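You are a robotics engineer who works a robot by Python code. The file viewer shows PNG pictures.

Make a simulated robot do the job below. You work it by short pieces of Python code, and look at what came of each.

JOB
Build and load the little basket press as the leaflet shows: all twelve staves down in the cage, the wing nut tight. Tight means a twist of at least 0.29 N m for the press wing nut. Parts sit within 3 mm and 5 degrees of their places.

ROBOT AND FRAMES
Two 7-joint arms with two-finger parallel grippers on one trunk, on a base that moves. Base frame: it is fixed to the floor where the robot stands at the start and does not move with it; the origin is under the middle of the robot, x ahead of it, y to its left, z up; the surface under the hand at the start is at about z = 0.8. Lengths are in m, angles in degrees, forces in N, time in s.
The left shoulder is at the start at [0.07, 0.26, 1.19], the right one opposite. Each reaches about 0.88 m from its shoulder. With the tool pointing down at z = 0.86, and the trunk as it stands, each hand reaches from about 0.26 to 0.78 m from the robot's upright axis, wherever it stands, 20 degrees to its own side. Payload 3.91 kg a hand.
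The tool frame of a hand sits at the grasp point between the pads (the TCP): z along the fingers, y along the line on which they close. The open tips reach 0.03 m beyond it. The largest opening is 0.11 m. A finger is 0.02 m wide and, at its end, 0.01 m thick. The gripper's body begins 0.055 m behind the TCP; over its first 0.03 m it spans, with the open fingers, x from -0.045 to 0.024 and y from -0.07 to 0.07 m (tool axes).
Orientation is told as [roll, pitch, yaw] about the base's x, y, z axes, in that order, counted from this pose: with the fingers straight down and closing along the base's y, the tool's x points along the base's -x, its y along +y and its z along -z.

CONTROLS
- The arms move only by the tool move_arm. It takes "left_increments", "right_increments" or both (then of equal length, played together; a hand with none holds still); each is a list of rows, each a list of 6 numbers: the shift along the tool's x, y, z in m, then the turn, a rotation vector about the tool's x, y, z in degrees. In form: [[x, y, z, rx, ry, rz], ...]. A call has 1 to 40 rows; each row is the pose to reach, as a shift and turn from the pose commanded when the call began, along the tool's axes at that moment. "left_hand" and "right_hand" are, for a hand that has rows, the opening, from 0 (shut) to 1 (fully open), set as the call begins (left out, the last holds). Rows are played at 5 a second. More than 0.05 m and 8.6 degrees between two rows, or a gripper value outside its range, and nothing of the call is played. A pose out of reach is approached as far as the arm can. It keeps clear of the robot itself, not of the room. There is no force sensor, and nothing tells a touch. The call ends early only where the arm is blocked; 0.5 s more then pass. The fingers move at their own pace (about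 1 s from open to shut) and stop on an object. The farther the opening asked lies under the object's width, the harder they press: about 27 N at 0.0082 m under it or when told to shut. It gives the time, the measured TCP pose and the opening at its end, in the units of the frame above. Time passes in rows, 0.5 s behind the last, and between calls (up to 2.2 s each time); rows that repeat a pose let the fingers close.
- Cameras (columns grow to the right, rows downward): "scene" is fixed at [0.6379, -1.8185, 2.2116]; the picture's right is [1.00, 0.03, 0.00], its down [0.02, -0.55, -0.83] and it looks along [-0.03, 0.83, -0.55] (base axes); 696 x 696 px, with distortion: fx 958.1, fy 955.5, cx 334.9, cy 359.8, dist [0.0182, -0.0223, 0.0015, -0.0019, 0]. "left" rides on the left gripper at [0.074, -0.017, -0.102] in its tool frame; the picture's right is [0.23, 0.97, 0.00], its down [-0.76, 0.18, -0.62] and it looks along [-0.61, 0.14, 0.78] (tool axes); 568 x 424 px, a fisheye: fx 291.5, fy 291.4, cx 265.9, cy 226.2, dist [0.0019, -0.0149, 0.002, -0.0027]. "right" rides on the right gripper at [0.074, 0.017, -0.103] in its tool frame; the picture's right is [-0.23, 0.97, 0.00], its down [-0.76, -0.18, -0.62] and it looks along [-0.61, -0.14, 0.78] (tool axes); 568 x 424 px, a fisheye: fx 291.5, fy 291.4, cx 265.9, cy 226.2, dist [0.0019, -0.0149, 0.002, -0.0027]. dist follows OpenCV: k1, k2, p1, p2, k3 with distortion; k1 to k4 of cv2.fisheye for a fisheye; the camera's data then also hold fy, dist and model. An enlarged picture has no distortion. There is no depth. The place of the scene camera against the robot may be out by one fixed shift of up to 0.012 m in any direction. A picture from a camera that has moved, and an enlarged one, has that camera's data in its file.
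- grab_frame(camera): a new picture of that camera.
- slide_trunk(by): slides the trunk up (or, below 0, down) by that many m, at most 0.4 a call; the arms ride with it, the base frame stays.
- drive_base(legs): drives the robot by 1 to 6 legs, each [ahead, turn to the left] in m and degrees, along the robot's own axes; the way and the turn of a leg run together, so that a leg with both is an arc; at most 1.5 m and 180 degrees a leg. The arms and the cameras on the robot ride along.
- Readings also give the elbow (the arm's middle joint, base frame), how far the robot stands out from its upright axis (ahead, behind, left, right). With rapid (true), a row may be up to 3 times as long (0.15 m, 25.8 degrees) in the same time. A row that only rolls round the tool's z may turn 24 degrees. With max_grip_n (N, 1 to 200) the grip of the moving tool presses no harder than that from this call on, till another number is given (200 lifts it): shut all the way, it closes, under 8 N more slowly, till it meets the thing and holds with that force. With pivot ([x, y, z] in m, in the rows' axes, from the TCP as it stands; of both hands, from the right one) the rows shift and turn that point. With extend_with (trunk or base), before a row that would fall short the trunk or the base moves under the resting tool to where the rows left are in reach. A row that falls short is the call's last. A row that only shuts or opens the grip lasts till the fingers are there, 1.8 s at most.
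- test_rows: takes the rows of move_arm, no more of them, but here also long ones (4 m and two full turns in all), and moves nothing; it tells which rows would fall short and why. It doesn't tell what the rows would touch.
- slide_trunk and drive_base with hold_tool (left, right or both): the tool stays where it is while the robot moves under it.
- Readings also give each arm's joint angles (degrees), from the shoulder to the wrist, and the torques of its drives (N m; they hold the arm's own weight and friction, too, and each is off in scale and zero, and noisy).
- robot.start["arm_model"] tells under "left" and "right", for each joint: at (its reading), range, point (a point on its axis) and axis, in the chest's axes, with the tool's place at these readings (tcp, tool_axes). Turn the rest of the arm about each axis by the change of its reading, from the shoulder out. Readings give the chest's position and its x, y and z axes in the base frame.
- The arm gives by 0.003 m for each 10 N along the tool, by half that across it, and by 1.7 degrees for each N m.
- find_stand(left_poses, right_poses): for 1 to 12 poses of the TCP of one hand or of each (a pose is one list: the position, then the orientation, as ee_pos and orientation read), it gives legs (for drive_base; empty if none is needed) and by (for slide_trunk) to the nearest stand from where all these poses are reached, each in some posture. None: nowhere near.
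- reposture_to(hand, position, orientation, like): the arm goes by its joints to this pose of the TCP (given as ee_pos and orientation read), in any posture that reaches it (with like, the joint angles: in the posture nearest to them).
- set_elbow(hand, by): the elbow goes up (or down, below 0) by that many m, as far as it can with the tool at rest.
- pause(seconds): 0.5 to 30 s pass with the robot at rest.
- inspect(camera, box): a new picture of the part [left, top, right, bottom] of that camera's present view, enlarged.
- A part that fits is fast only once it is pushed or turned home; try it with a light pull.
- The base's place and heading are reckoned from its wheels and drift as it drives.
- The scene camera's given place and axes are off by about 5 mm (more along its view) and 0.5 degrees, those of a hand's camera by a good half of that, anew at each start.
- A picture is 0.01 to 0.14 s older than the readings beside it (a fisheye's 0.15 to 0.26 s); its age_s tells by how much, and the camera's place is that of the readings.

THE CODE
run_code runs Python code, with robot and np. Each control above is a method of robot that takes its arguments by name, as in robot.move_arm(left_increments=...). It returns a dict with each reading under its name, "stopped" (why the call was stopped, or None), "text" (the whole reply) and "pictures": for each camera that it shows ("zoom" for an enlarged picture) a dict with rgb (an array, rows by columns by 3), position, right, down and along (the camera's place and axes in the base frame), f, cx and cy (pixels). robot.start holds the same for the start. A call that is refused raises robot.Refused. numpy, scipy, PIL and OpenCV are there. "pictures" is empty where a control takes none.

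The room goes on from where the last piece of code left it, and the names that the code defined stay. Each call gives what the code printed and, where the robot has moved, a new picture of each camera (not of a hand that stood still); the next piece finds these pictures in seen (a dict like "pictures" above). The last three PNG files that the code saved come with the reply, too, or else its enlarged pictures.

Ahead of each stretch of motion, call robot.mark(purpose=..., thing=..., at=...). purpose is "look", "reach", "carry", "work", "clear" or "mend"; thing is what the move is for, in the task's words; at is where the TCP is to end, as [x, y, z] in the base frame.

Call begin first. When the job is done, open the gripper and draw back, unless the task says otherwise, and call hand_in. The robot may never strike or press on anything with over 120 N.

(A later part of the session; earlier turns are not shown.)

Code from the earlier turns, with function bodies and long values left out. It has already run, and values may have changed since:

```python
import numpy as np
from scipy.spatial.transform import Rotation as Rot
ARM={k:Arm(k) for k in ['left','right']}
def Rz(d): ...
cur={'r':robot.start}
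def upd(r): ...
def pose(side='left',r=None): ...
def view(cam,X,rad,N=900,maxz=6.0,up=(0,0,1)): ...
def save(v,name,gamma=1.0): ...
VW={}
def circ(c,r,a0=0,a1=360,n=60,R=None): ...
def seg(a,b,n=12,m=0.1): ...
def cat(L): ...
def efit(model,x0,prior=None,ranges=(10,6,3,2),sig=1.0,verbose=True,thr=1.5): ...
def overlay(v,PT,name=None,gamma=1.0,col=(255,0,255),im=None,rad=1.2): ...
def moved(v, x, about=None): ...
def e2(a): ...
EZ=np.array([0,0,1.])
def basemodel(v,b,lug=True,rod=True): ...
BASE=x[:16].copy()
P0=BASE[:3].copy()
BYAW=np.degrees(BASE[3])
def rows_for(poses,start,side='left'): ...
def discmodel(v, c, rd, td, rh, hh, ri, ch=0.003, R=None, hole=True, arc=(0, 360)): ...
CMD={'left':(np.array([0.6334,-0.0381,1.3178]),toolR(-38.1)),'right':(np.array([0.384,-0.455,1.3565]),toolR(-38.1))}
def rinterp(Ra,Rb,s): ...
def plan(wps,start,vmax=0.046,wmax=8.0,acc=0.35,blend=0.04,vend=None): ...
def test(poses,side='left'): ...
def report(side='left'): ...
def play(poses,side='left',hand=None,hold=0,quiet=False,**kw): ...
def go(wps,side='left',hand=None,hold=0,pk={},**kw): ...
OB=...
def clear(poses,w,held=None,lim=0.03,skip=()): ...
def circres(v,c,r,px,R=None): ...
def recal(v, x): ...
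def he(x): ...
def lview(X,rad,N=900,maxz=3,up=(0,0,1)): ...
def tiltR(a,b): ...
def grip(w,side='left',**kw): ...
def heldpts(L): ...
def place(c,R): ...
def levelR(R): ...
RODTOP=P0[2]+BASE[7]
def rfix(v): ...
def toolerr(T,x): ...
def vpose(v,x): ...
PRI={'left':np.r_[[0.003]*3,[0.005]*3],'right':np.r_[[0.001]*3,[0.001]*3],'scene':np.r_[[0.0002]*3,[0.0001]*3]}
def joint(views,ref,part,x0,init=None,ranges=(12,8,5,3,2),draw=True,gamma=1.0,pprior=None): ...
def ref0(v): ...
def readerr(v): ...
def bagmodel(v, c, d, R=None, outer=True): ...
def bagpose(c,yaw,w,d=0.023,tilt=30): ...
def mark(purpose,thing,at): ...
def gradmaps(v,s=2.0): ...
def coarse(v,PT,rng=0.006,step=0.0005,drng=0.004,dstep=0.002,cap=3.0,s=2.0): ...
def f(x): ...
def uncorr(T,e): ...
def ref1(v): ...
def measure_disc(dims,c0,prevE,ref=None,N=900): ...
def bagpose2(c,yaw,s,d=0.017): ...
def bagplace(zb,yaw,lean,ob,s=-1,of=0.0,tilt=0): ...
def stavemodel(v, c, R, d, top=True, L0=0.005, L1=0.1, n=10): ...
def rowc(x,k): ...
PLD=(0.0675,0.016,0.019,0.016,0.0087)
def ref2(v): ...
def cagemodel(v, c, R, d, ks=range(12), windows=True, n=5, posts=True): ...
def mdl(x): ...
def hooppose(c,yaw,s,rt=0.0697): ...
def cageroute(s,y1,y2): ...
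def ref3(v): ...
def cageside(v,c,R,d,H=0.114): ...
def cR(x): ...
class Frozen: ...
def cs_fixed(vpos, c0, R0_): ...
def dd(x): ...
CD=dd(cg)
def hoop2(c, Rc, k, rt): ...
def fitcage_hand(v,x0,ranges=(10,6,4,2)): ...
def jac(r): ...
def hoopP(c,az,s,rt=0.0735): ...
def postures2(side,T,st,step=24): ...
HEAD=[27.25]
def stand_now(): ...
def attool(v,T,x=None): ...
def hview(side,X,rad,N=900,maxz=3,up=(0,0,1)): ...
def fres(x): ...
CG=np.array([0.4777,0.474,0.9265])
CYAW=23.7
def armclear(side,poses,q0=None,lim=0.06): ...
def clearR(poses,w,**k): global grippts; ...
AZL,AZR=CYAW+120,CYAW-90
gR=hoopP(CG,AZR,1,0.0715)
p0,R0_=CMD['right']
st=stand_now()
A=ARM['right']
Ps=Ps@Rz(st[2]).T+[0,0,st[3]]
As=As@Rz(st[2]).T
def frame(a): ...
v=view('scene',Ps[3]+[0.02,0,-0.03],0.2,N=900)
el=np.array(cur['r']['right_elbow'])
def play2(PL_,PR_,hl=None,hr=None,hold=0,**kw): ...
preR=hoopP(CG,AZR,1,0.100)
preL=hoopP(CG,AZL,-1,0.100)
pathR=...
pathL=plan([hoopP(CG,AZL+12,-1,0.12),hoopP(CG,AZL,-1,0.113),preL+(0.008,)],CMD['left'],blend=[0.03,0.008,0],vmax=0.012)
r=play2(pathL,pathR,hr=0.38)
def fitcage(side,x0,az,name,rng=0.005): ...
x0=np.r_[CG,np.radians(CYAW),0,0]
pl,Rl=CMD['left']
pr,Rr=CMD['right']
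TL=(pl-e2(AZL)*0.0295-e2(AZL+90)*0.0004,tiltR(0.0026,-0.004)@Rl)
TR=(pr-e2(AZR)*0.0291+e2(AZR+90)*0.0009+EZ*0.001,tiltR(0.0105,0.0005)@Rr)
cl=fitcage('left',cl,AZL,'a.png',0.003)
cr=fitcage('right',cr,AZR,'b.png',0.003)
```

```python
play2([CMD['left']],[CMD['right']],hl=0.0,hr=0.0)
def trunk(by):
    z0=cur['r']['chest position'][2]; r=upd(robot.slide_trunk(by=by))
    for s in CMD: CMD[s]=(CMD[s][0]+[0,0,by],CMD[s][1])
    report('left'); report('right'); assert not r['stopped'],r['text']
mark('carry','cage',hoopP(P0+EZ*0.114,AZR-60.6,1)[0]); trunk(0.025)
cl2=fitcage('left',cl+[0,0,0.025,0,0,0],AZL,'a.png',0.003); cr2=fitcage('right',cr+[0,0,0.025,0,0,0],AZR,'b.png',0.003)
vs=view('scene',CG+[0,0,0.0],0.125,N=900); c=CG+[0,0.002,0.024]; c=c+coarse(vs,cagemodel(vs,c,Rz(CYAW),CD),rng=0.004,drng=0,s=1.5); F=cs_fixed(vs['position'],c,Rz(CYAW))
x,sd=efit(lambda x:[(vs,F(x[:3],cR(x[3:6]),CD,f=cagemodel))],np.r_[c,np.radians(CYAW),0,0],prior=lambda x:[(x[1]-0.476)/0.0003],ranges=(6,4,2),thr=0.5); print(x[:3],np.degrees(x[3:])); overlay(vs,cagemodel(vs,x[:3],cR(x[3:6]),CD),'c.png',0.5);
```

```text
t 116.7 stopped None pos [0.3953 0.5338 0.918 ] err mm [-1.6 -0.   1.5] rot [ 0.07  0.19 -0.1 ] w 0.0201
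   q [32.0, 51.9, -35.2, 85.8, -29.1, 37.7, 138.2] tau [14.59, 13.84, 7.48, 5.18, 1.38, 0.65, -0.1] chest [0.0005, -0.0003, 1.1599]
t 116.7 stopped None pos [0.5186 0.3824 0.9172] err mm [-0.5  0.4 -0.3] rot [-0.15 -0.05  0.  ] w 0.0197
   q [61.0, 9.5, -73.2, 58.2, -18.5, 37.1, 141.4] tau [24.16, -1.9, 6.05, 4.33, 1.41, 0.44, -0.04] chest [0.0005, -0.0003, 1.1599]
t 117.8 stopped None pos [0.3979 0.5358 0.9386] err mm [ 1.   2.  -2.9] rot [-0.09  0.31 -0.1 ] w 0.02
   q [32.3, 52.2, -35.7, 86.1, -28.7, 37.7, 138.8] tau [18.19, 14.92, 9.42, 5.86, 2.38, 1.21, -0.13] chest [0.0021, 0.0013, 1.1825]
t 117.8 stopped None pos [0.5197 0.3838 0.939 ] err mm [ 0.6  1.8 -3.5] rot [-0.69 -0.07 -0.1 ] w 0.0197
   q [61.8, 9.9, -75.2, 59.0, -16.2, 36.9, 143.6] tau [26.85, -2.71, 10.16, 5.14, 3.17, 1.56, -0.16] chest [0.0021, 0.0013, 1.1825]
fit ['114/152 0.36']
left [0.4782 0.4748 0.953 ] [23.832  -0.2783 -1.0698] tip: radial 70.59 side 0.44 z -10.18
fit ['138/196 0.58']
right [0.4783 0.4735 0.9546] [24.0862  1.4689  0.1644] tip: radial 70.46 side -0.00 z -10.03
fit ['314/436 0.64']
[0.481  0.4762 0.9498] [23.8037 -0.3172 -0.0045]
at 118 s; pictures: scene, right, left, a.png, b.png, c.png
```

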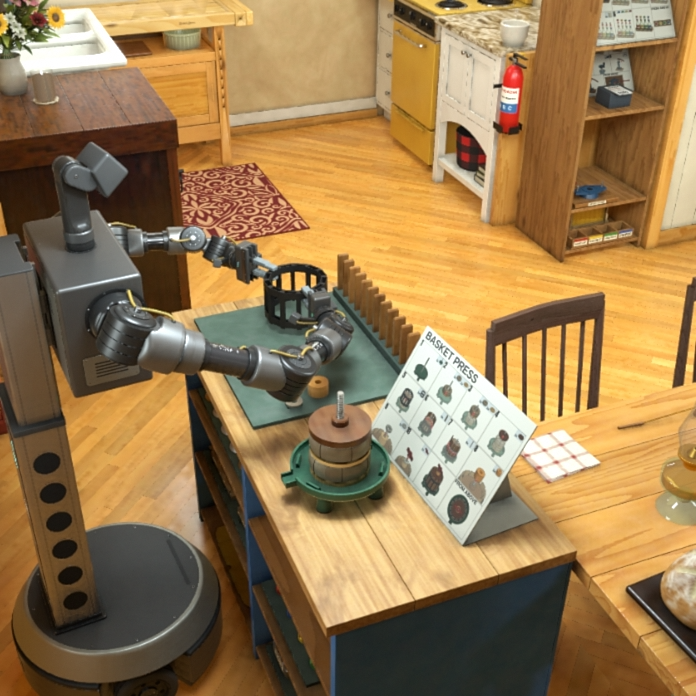

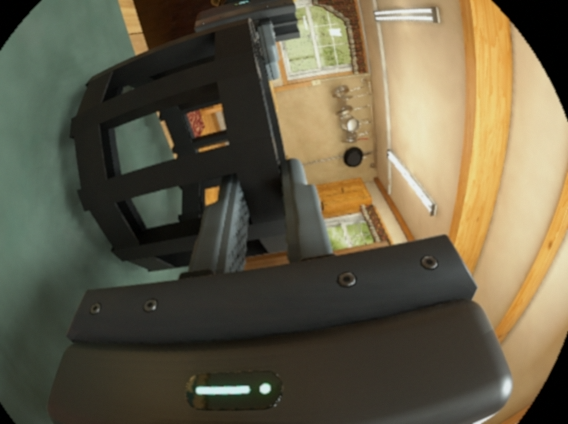

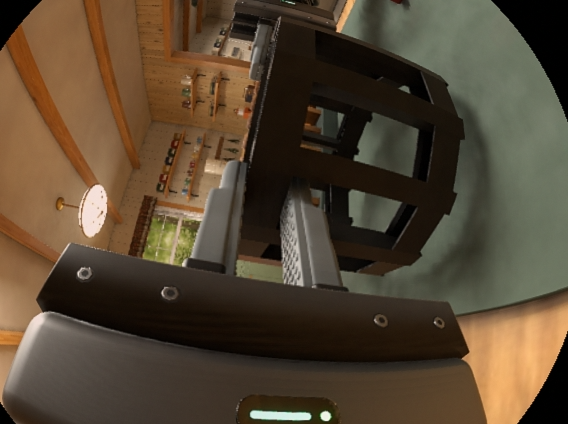

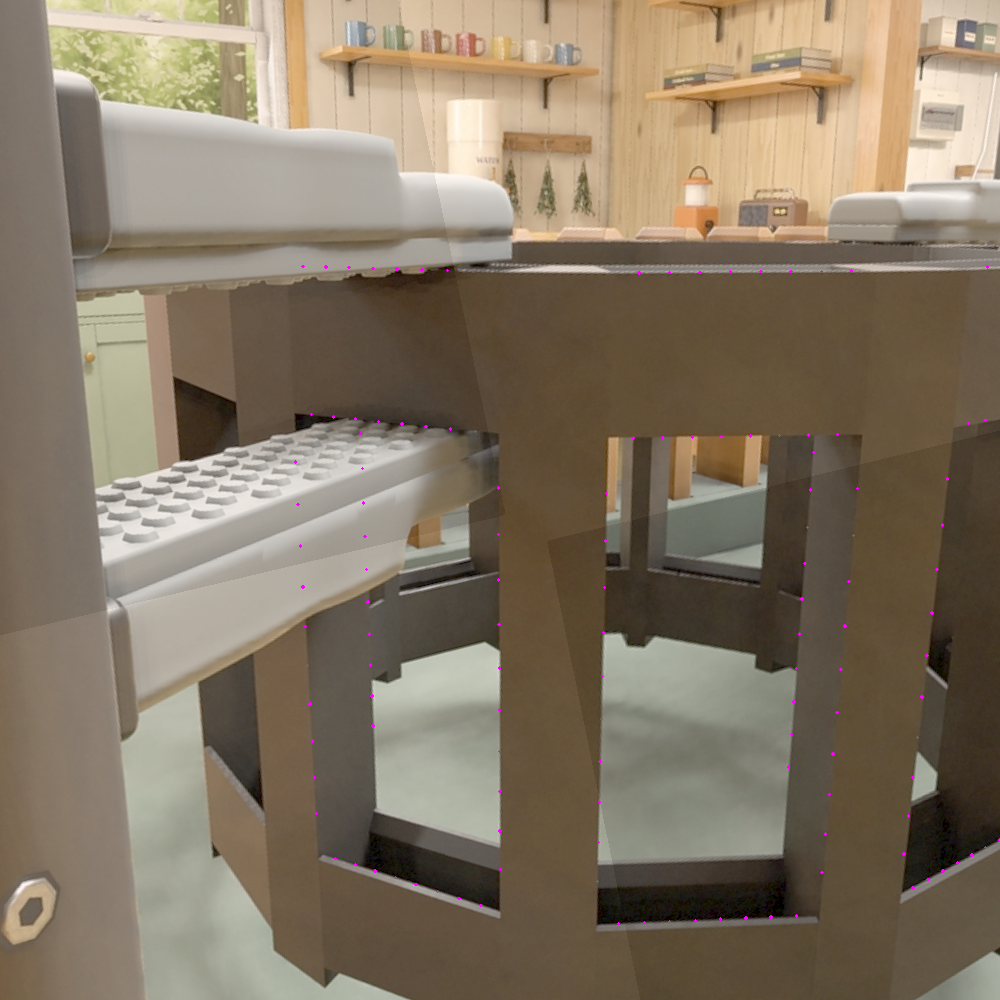

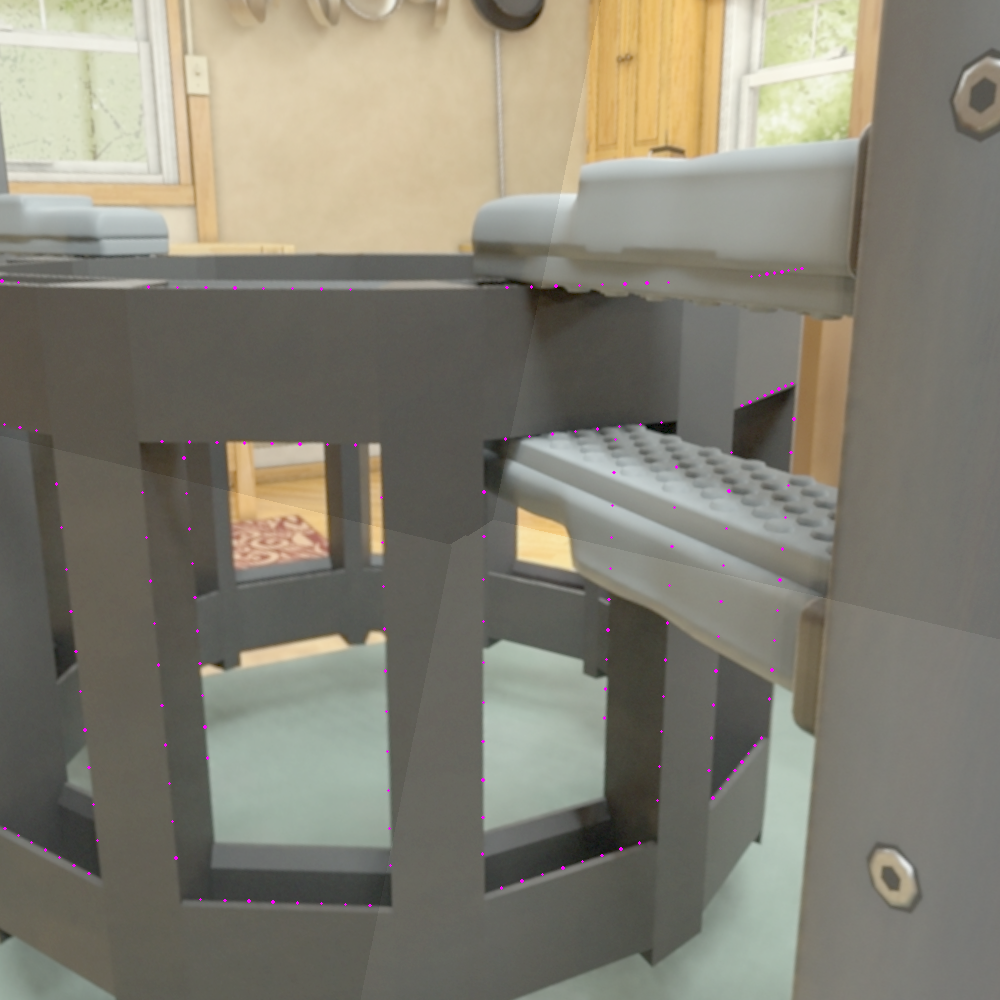

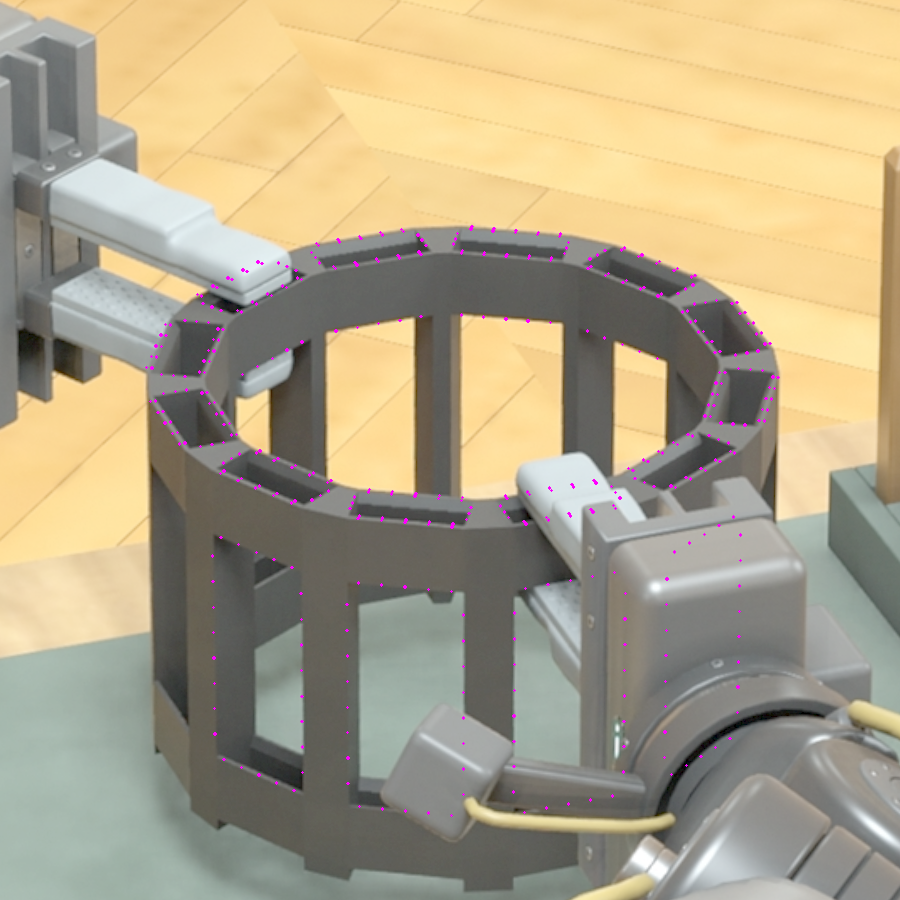

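```python
trunk(0.238)
def turn(a):
    r=upd(robot.drive_base(legs=[[0,a]])); h=r['robot x, y, heading'][2]; d=h-HEAD[0]; HEAD[0]=h
    for s in CMD: CMD[s]=(Rz(d)@CMD[s][0],Rz(d)@CMD[s][1])
    print(r['robot x, y, heading']); report('left'); report('right'); assert not r['stopped'],r['text']; return d
dturn=turn(-62.9)
VW['s26']=vs=view('scene',P0+[0,0,0.17],0.23,N=1100)
c=Rz(dturn)@np.array([0.4795,0.475,0.9498+0.238]); print(c)
overlay(vs,cagemodel(vs,c,Rz(23.8+dturn),CD),'a.png',0.6);
```

```text
t 121.3 stopped None pos [0.3976 0.5358 1.1776] err mm [ 0.7  2.  -1.9] rot [-0.01  0.25 -0.1 ] w 0.02
   q [32.3, 52.2, -36.1, 85.9, -28.4, 37.8, 138.6] tau [17.64, 13.22, 9.16, 5.83, 2.39, 1.38, -0.2] chest [0.0013, 0.0021, 1.4207]
t 121.3 stopped None pos [0.5195 0.3831 1.1779] err mm [ 0.4  1.1 -2.6] rot [-0.33  0.09 -0.1 ] w 0.0197
   q [61.9, 9.9, -76.5, 58.9, -14.5, 37.3, 144.5] tau [28.35, -3.08, 10.62, 6.29, 3.15, 1.53, -0.01] chest [0.0013, 0.0021, 1.4207]
[0.0007, 0.0003, -37.4]
t 124.7 stopped None pos [ 0.6544 -0.1295  1.1765] err mm [ 2.   0.7 -3. ] rot [ 0.12  0.13 -0.25] w 0.02
   q [32.4, 52.2, -36.1, 85.7, -28.5, 37.9, 138.5] tau [17.64, 14.09, 9.59, 5.91, 2.54, 1.35, -0.22] chest [0.0023, -0.0, 1.4219]
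t 124.7 stopped None pos [ 0.5691 -0.3043  1.1776] err mm [ 1.7  1.3 -2.9] rot [-0.19  0.18 -0.25] w 0.0197
   q [61.8, 9.9, -76.3, 58.9, -14.6, 37.2, 144.4] tau [28.64, -3.46, 10.76, 4.47, 3.25, 1.68, 0.21] chest [0.0023, -0.0, 1.4219]
[ 0.6346 -0.23    1.1878]
at 125 s; pictures: scene, right, left, a.png
```

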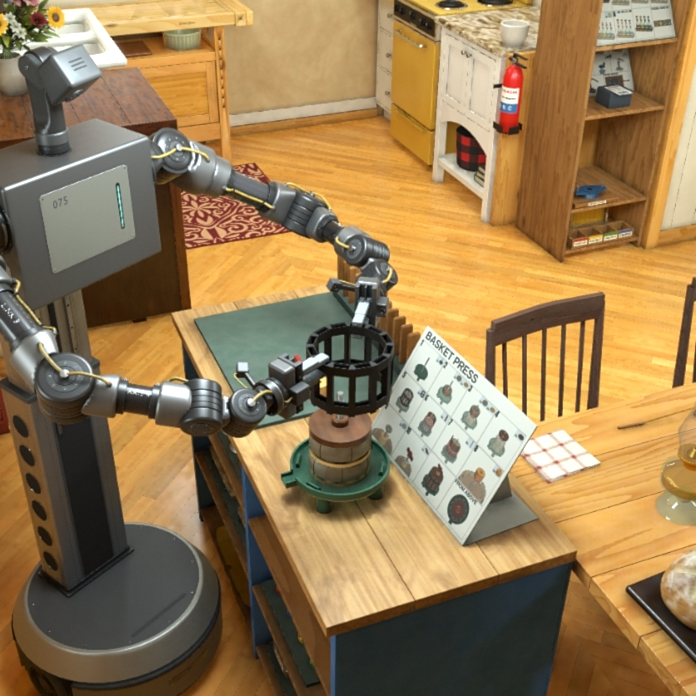

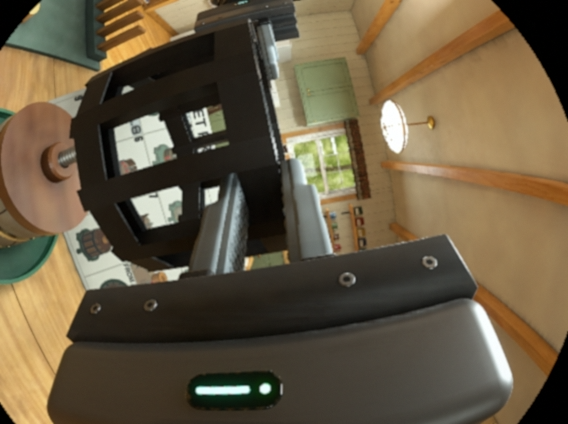

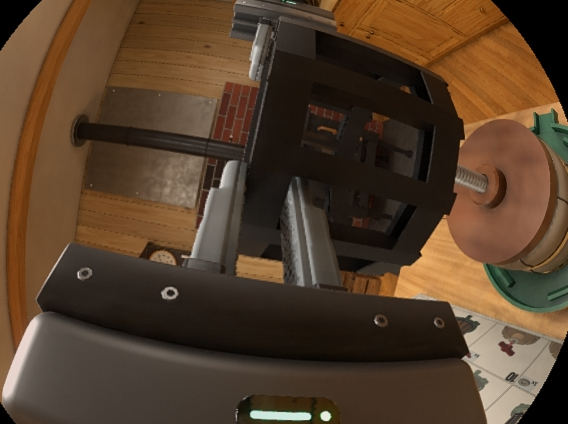

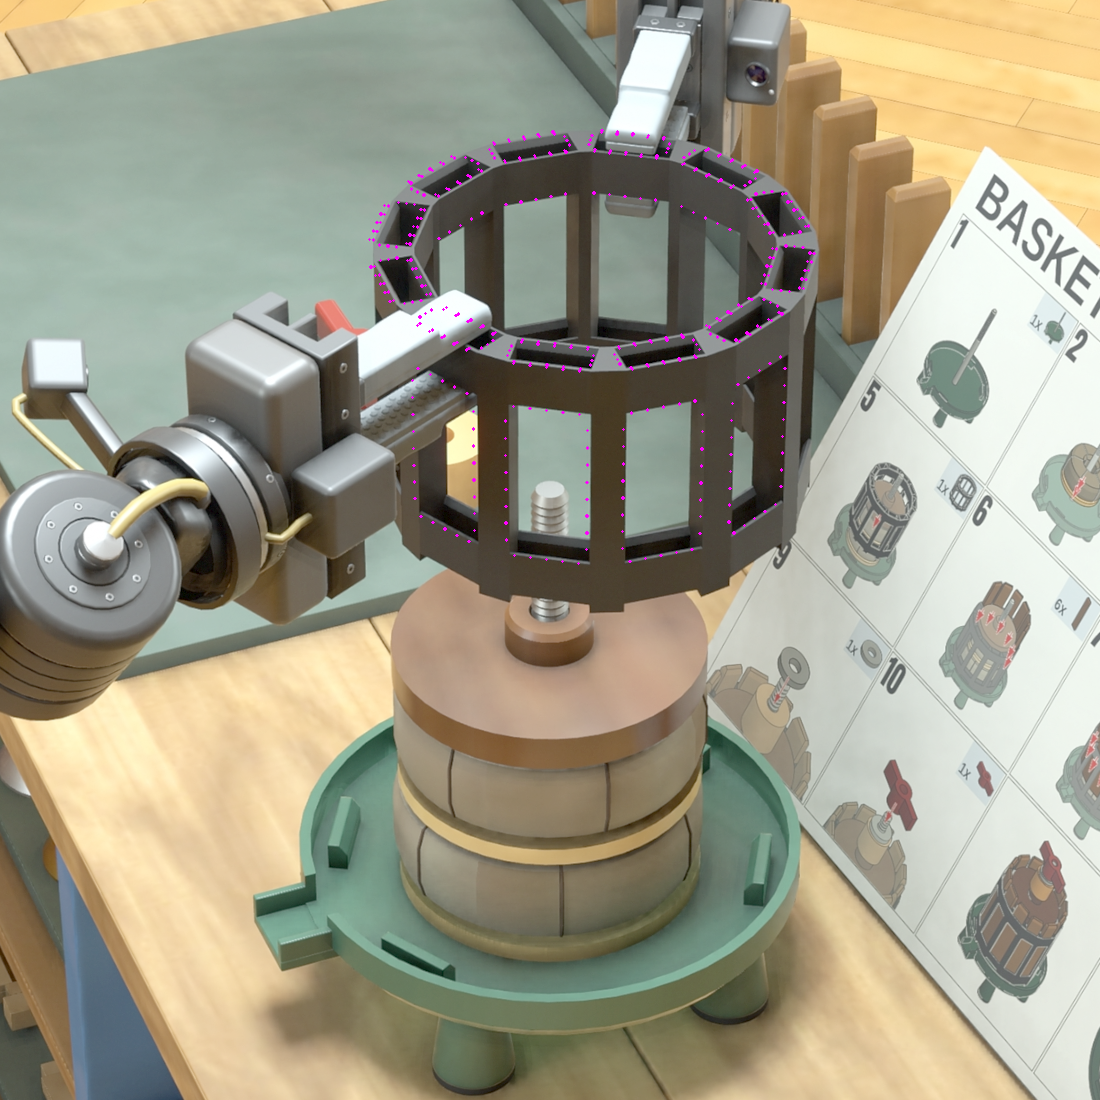

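```python
PLC=P0+[-0.0001,-0.0009,0.1234]
def vpose(v,x):
    if 'cmd' in v: return attool(v,toolerr(v['cmd'],x))
    return moved(v,x)
PRI['right']=PRI['left']=np.r_[[0.004]*3,[0.008]*3]
def visible(v,PT,occ):
    # drop points hidden by vertical cylinders occ=[(c,r,z0,z1)]
    P,T=PT; keep=np.ones(len(P),bool); s=np.linspace(0.0,1,60)[1:]
    for c,r,z0,z1 in occ:
        d=v['position']-P; L=np.minimum(np.linalg.norm(d,axis=1),0.3)[:,None]; d=d/np.linalg.norm(d,axis=1,keepdims=True)*L
        Q=P[:,None]+d[:,None]*s[None,:,None]; keep&=~((np.hypot(Q[...,0]-c[0],Q[...,1]-c[1])<r)&(Q[...,2]>z0)&(Q[...,2]<z1)).any(1)
    return P[keep],T[keep]
def refpress(v,extra=(),plate=True):
    L=[basemodel(v,BASE,rod=False)]
    if plate: L.append(discmodel(v,PLC,*PLD))
    return visible(v,cat(L),[(P0,0.0655,P0[2],P0[2]+0.122),(P0,0.0075,P0[2],RODTOP)]+list(extra))
def joint2(views,refs,parts,x0,init=None,ranges=(12,8,5,3,2),gamma=0.6,thr=0.6,pprior=None,draw=True):
    """refs: fixed (pts,tangents) per view; parts: per view a function of the parameters"""
    n=len(x0); nv=len(views); sg=np.concatenate([PRI[v['cam']] for v in views])
    def mdl(x):
        o=[]
        for i,v in enumerate(views):
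            w=vpose(v,x[n+6*i:n+6*i+6])
            if refs[i] is not None: o.append((w,refs[i]))
            if parts[i] is not None: o.append((w,parts[i](x[:n])))
        return o
    e0=np.zeros(6*nv) if init is None else np.concatenate(init)
    x,sd=efit(mdl,np.r_[x0,e0],prior=lambda x:np.r_[x[n:]/sg,pprior(x[:n]) if pprior else []],ranges=ranges,thr=thr)
    if draw:
        for i,(v,nm) in enumerate(zip(views,'abc')):
            w=vpose(v,x[n+6*i:n+6*i+6]); overlay(w,cat([f for f in (refs[i],parts[i](x[:n]) if parts[i] else None) if f is not None]),nm+'.png',gamma,rad=1.0)
    return x[:n],sd[:n],x[n:].reshape(nv,6)
# cage in each hand
CH={}
for s,xx in (('left',cl2),('right',cr2)):
    T0=(Rz(-dturn)@CMD[s][0]-[0,0,0.238],Rz(-dturn)@CMD[s][1]); CH[s]=(T0[1].T@(xx[:3]-T0[0]),T0[1].T@cR(xx[3:6]))
def measure_cage(c0,yaw0,vs=None,plate=True,shift=True):
    vs=vs or view('scene',[P0[0],P0[1],(P0[2]+c0[2])/2],max(0.15,(c0[2]-P0[2])/2+0.07),N=1100)
    Rc=Rz(yaw0); c0=np.array(c0); c0=c0+coarse(vs,cagemodel(vs,c0,Rc,CD),rng=0.005,drng=0,s=1.5)
    occ=[(c0,0.089,c0[2]-0.114,c0[2])]; views=[vs]; refs=[refpress(vs,occ,plate)]; Fs=cs_fixed(vs['position'],c0,Rc)
    parts=[lambda x:Fs(x[:3],cR(x[3:6]),CD,f=cagemodel)]; init=[np.zeros(6)]
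    for s in ('left','right'):
        v=hview(s,[c0[0],c0[1],c0[2]-0.125 if c0[2]>1.02 else c0[2]-0.09],0.16,N=1100,maxz=3)
        p,R=CMD[s]; Rn=Rc@CH[s][1].T; pn=c0-Rn@CH[s][0]; e=np.r_[pn-p,Rot.from_matrix(Rn@R.T).as_rotvec()]
        w=vpose(v,e); Fh=cs_fixed(w['position'],c0,Rc)
        views.append(v); refs.append(refpress(w,occ,plate)); parts.append(lambda x,Fh=Fh:Fh(x[:3],cR(x[3:6]),CD)); init.append(e)
    x,sd,E=joint2(views,refs,parts,np.r_[c0,np.radians(yaw0),0,0],init,ranges=(14,10,6,4,3,2))
    Rc=cR(x[3:6]); bot=x[:3]-Rc[:,2]*0.114
    print('top-P0',(x[:3]-P0)*1000,'bottom-P0',(bot-P0)*1000,'yaw err',(np.degrees(x[3])-BYAW+15)%30-15,'tilt',np.degrees(x[4:6]),'sd',sd*1000); print(E*1000); return x,E
cx,E=measure_cage(c+[0.002,0.001,0],23.8+dturn,vs)
```

```text
fit ['316/321 0.21', '366/436 0.54', '179/324 0.29', '124/152 0.44', '174/267 0.26', '130/196 0.76']
top-P0 [ 18.4003 -25.4    337.0531] bottom-P0 [ 18.1437 -25.8166 223.0541] yaw err -4.253746300760895 tilt [-0.2094  0.129 ] sd [0.0573 0.1049 0.0772 0.6426 0.4876 0.4936]
[[  0.0401  -0.162    0.0594   0.0075   0.0249  -0.0118]
 [  2.8331   0.6627  -2.4755  -1.1589   4.0321  -4.6499]
 [  0.594    0.2126  -2.6189   0.2151   5.5826 -14.3998]]
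at 125 s; pictures: a.png, b.png, c.png
```

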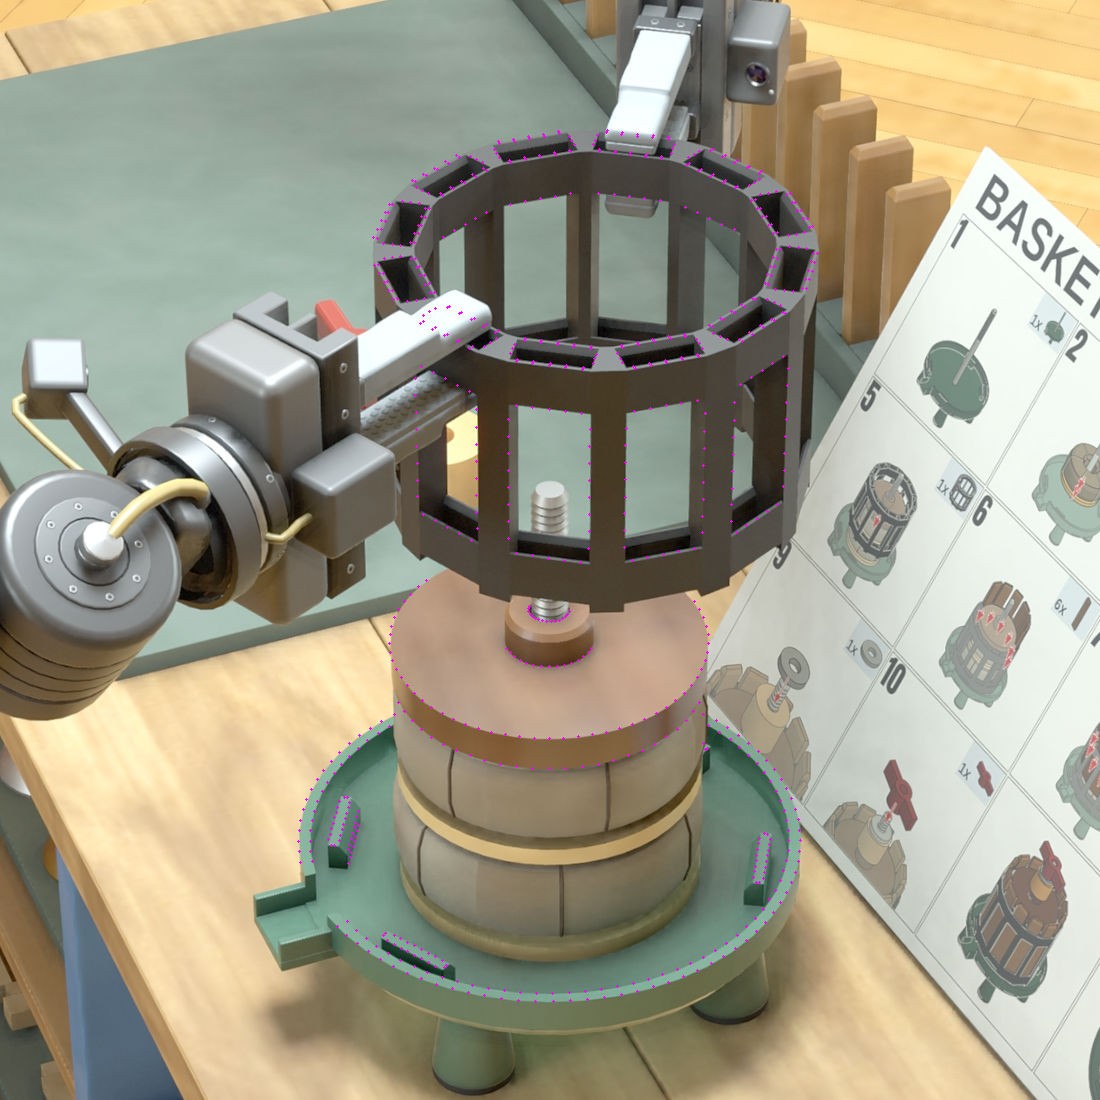

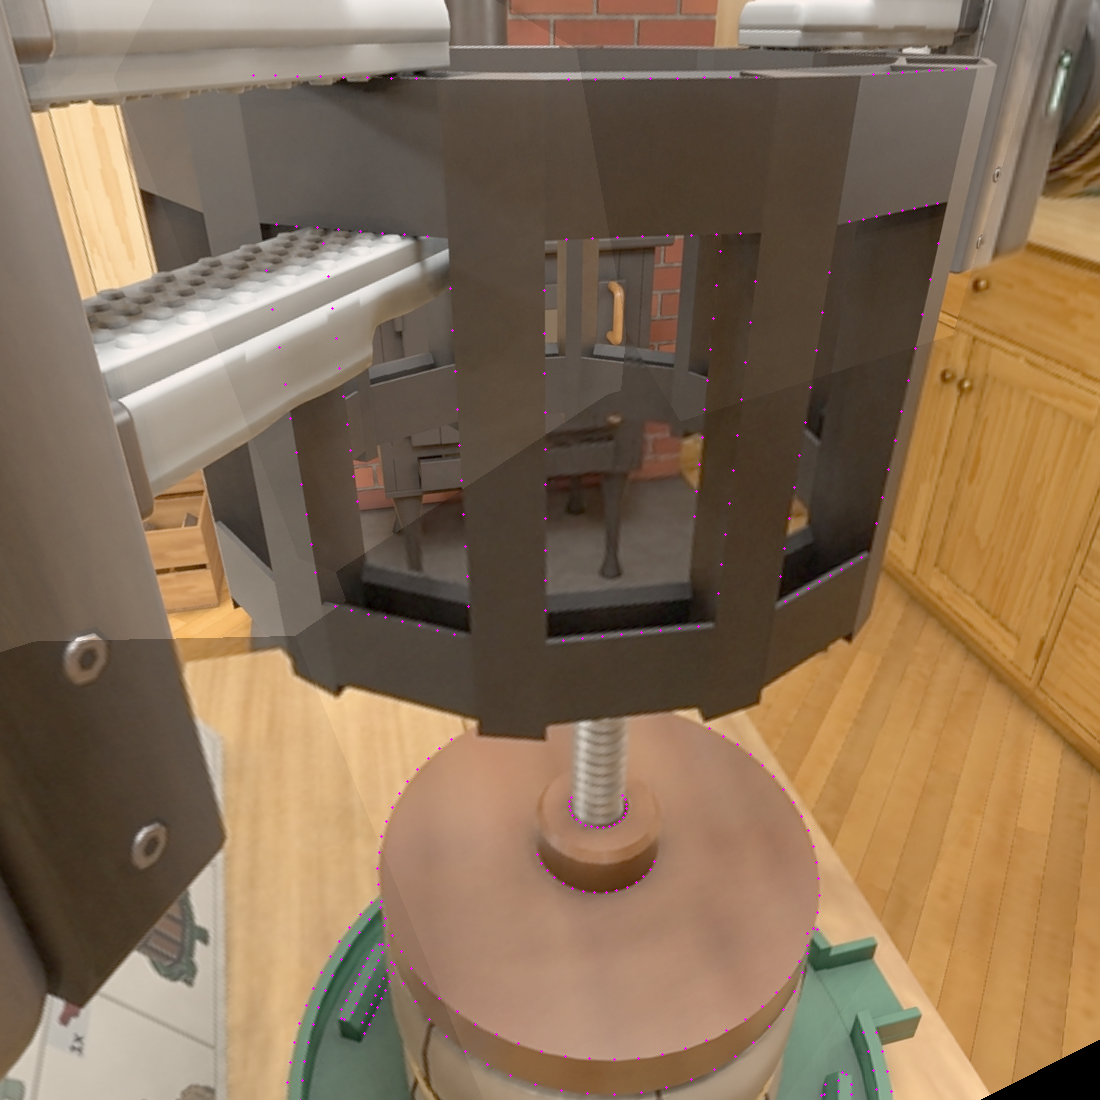

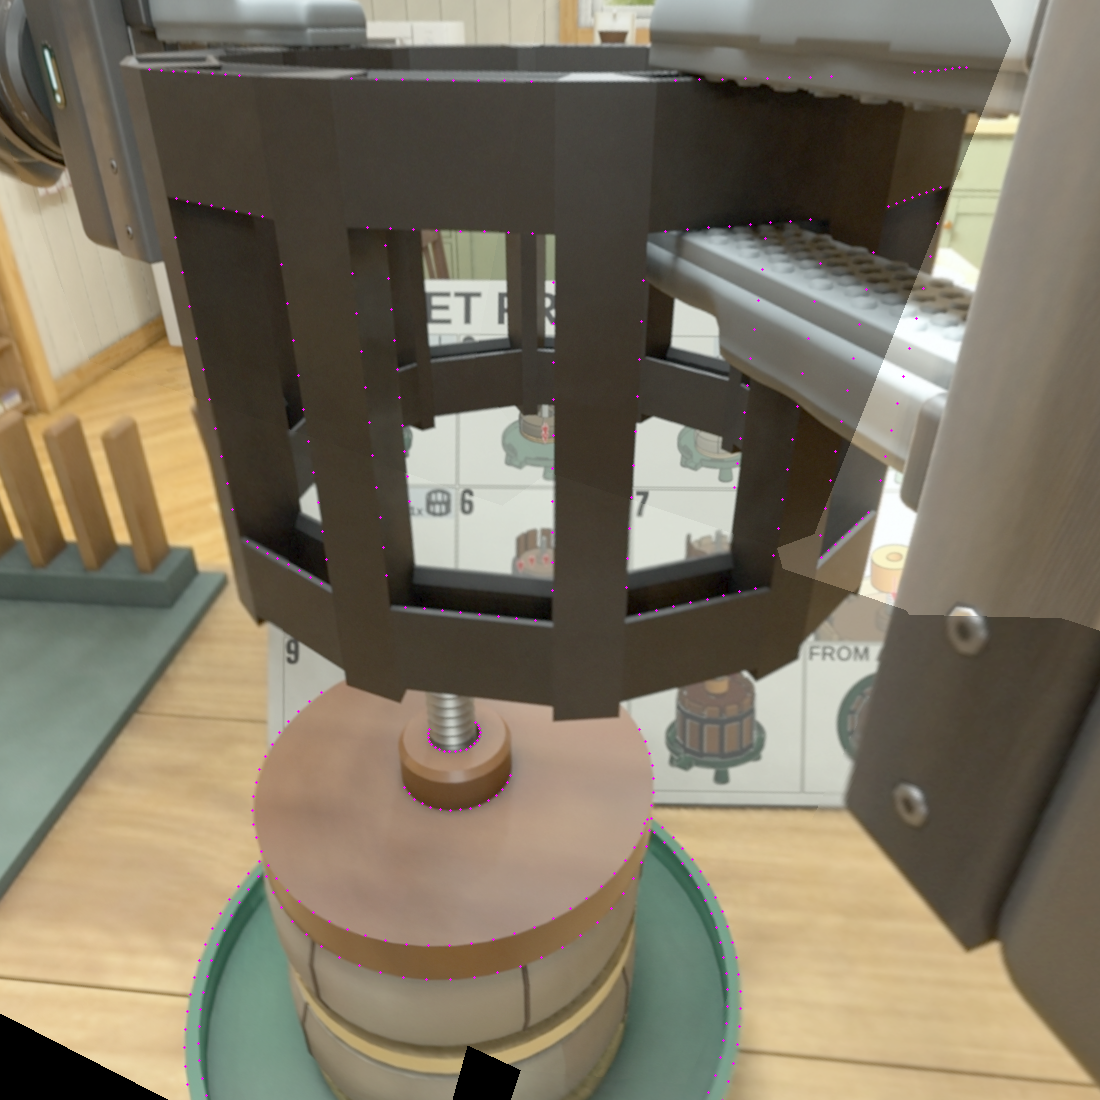

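```python
import inspect as _i
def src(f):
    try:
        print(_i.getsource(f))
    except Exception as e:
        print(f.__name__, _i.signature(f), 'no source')
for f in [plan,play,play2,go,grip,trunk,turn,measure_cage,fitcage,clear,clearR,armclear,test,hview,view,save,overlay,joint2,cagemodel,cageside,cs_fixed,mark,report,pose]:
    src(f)
print(cx,E)
print(CMD)
print(OB.keys())
```

```text
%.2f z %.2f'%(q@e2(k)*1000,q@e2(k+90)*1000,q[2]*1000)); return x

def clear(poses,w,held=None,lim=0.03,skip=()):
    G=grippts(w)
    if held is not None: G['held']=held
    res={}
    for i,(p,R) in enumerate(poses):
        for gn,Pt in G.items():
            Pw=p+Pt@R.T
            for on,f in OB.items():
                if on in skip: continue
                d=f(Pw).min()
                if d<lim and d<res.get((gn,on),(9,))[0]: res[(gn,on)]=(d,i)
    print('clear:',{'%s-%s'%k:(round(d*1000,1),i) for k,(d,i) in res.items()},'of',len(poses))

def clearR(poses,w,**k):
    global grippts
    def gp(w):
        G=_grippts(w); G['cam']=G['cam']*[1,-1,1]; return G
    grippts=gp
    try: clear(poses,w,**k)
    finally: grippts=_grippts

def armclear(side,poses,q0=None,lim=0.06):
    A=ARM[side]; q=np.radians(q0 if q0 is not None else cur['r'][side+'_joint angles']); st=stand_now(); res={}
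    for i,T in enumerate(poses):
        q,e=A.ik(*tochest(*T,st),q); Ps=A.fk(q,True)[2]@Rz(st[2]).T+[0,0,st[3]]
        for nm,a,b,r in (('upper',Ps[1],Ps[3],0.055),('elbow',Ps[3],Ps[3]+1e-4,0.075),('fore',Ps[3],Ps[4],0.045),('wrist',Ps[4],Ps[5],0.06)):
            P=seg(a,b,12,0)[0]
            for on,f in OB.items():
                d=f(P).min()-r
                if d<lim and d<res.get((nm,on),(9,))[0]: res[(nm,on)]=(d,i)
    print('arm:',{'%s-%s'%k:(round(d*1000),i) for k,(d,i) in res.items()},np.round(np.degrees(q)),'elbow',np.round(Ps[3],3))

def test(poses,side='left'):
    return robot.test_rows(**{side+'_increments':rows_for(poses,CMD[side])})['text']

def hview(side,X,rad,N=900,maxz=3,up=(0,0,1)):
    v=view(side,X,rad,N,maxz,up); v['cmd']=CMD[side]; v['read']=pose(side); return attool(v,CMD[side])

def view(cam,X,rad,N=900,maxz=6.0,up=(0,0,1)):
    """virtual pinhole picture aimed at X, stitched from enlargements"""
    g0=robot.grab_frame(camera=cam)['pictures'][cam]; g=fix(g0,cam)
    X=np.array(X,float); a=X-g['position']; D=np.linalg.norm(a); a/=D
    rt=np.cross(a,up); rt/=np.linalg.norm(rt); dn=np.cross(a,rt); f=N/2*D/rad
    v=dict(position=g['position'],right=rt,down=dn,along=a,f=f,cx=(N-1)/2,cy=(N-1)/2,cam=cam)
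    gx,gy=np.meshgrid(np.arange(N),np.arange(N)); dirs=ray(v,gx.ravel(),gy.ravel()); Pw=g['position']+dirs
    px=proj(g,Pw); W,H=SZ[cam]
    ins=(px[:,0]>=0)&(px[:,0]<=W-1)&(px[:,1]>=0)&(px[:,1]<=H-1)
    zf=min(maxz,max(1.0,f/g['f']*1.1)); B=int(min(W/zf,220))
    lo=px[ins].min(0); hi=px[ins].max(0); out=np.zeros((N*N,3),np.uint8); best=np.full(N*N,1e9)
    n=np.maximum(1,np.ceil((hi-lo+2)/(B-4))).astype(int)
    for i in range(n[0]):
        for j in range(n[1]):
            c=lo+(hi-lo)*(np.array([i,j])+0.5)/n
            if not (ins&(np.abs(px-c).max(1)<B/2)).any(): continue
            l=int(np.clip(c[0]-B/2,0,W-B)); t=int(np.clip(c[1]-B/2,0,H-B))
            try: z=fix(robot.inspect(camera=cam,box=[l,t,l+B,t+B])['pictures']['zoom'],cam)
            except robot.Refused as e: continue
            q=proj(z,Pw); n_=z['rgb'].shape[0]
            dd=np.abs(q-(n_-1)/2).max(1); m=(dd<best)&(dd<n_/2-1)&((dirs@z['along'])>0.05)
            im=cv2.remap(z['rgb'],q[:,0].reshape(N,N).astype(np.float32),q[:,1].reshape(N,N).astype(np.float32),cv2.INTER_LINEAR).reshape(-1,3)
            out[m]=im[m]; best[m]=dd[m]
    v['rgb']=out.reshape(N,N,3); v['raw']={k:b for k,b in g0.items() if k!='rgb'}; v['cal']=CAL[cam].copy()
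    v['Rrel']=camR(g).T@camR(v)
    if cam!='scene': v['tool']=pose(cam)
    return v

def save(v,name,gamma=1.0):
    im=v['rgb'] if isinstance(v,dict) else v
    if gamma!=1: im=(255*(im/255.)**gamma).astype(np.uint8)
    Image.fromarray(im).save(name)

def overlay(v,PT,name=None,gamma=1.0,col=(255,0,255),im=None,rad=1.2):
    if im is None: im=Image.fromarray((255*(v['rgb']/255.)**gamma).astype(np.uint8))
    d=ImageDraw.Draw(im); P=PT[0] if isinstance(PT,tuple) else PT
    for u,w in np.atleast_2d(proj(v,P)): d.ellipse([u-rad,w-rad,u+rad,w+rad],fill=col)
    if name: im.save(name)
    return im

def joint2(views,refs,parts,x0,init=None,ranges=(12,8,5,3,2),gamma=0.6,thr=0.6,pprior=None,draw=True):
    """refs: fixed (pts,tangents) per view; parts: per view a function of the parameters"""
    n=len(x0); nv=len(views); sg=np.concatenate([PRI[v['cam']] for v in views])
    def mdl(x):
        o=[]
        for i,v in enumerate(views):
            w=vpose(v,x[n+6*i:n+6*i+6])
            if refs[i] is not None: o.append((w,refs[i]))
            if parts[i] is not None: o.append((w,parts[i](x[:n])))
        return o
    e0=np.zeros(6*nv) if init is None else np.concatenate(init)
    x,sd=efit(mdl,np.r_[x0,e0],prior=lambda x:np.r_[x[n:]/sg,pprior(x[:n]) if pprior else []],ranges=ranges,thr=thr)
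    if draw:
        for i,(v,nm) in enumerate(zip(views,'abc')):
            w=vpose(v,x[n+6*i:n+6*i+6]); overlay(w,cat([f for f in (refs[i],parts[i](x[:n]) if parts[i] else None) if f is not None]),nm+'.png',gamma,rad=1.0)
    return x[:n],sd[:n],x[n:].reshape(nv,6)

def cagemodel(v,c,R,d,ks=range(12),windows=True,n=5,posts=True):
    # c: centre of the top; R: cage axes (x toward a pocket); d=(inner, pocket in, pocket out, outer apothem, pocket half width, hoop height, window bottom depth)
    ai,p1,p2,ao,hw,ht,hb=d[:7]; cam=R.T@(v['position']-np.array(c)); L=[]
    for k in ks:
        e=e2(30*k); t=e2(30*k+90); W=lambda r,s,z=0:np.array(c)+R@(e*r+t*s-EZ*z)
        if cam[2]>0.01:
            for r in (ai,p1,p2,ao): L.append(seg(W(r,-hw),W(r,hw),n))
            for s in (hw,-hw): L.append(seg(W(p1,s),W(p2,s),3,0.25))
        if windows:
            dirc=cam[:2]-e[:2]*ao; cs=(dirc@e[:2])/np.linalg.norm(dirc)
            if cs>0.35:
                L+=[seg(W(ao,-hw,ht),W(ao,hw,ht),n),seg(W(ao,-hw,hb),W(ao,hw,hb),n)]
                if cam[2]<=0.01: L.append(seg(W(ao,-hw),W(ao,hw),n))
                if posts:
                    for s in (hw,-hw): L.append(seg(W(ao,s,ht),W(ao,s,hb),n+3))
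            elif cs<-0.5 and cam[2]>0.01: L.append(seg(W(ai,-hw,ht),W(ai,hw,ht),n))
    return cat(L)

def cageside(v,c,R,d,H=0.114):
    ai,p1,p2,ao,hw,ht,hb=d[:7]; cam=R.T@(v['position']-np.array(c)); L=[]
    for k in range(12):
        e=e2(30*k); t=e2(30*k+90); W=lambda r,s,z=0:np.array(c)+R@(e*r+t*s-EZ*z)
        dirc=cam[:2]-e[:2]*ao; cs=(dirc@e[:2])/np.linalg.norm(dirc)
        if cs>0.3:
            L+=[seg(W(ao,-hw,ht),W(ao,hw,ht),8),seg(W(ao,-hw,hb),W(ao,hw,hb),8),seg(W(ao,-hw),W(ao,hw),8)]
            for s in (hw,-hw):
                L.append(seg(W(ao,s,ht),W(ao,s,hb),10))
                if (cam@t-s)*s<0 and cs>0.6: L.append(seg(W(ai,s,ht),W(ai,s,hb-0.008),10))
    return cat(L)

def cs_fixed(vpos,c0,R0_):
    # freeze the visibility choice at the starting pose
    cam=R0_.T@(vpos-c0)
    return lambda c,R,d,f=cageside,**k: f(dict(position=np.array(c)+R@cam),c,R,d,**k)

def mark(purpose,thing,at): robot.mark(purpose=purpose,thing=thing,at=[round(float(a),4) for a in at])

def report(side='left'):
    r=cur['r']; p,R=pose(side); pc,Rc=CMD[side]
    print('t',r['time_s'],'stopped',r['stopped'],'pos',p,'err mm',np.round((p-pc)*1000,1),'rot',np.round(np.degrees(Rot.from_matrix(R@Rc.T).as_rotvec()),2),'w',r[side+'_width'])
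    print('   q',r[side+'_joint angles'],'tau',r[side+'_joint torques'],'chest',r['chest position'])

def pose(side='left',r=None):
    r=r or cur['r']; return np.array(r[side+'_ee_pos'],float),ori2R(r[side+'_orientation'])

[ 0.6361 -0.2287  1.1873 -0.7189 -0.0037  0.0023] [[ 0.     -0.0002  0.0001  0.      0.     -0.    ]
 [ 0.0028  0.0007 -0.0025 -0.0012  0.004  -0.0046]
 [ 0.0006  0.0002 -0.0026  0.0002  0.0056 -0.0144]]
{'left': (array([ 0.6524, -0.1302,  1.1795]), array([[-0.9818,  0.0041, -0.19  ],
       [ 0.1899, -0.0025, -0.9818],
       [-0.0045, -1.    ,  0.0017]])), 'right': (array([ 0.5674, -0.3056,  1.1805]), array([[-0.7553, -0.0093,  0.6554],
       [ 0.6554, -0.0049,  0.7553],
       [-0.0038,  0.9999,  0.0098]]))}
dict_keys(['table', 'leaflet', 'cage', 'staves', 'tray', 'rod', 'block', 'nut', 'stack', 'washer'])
at 125 s; pictures: none, as the robot has not moved
```

```python
g=robot.grab_frame(camera='scene')['pictures']['scene']; save(g['rgb'],'a.png')
v=view('scene',[P0[0],P0[1],1.03],0.28,N=1000); save(v,'b.png',0.8)
print(list(VW.keys()))
import os; print([f for f in os.listdir('.') if f.endswith('png')])
report('left'); report('right')
```

```text
['scene0', 'left0', 'right0', 'lf1', 'lf2', 'sg', 'smats', 'l0_bags', 'l0_staves', 's_cage', 's_bags', 's_staves', 'l1_mat', 'l1_f', 'l2', 'l3', 's3', 'r3', 's4', 'l5', 'l5_st', 'l5_small', 'l6', 'l7', 's7', 'r7', 's7g', 'l8', 's8', 'l9', 's9', 'l10', 'l10_cage', 'l11', 'l12', 's12', 'l13', 'l13_st', 'l14', 'l15', 's15', 'l16', 's16', 'l17', 's17', 'l18', 'l19', 's19', 'r19', 's_cage2', 'l20', 'l21', 's21', 'l22', 's22', 'l23', 'rf1', 'rf2', 'r24_small', 'r24_cage', 'l24', 's25', 's26']
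['a.png', 'c.png', 'b.png']
t 124.7 stopped None pos [ 0.6544 -0.1295  1.1765] err mm [ 2.   0.7 -3. ] rot [ 0.12  0.13 -0.25] w 0.02
   q [32.4, 52.2, -36.1, 85.7, -28.5, 37.9, 138.5] tau [17.64, 14.09, 9.59, 5.91, 2.54, 1.35, -0.22] chest [0.0023, -0.0, 1.4219]
t 124.7 stopped None pos [ 0.5691 -0.3043  1.1776] err mm [ 1.7  1.3 -2.9] rot [-0.19  0.18 -0.25] w 0.0197
   q [61.8, 9.9, -76.3, 58.9, -14.6, 37.2, 144.4] tau [28.64, -3.46, 10.76, 4.47, 3.25, 1.68, 0.21] chest [0.0023, -0.0, 1.4219]
at 125 s; pictures: a.png, b.png
```

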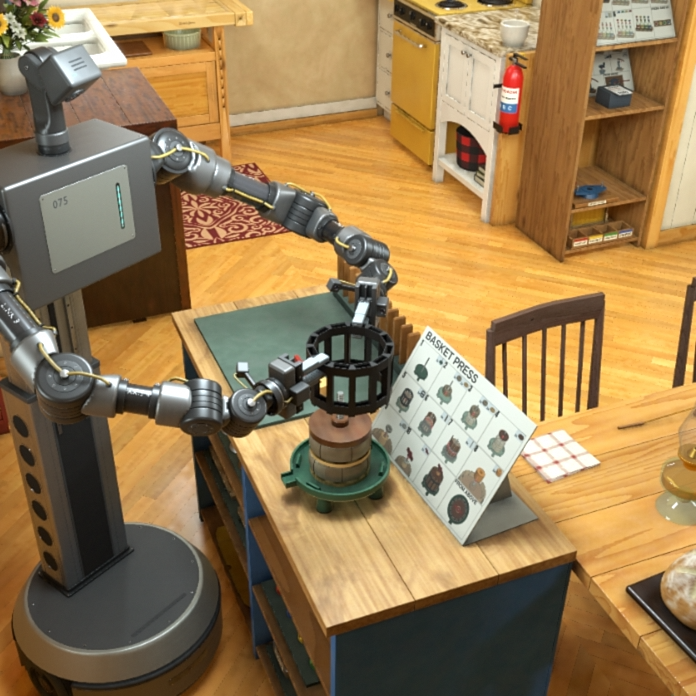

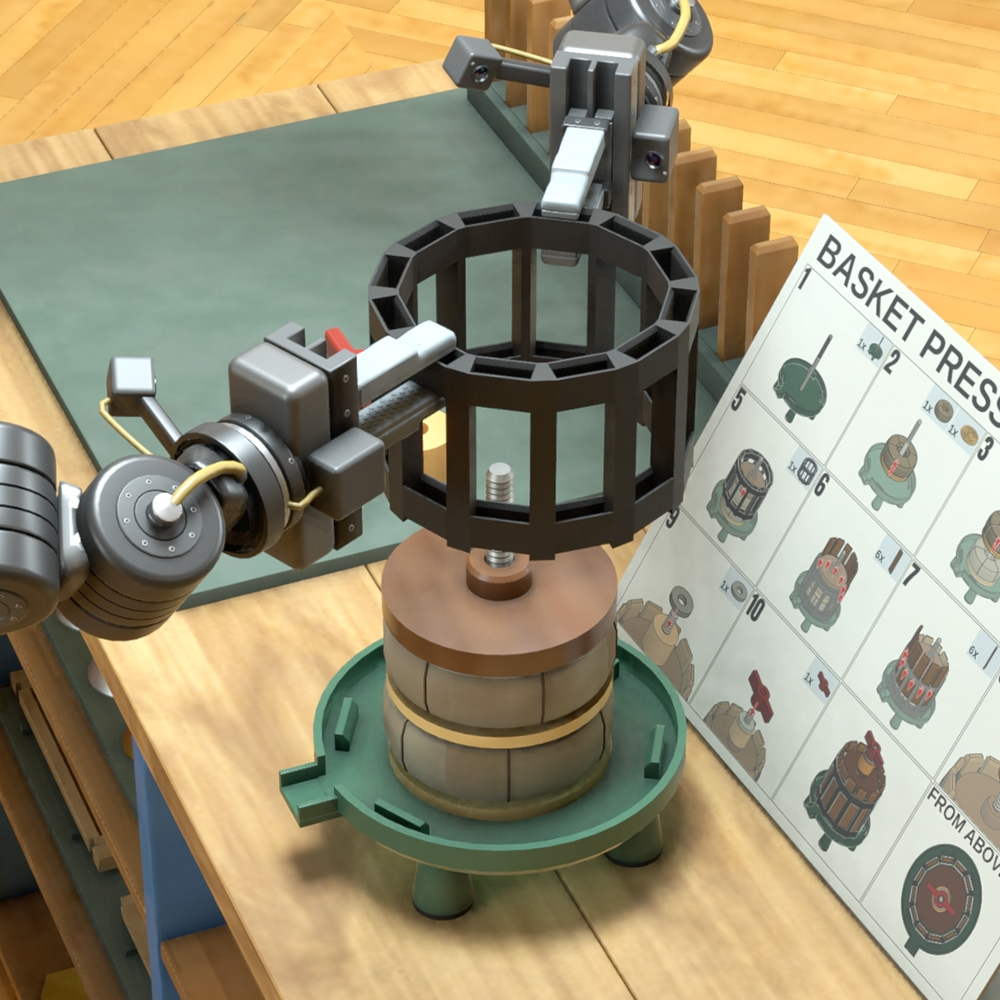

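```python
for k,n in (('rf1','a'),('rf2','b'),('lf1','c')):
    v=VW[k]; print(k,type(v), v['rgb'].shape if isinstance(v,dict) else getattr(v,'shape',None)); save(v,n+'.png')
```

```text
rf1 <class 'dict'> (700, 700, 3)
rf2 <class 'dict'> (700, 700, 3)
lf1 <class 'dict'> (700, 700, 3)
at 125 s; pictures: a.png, b.png, c.png
```

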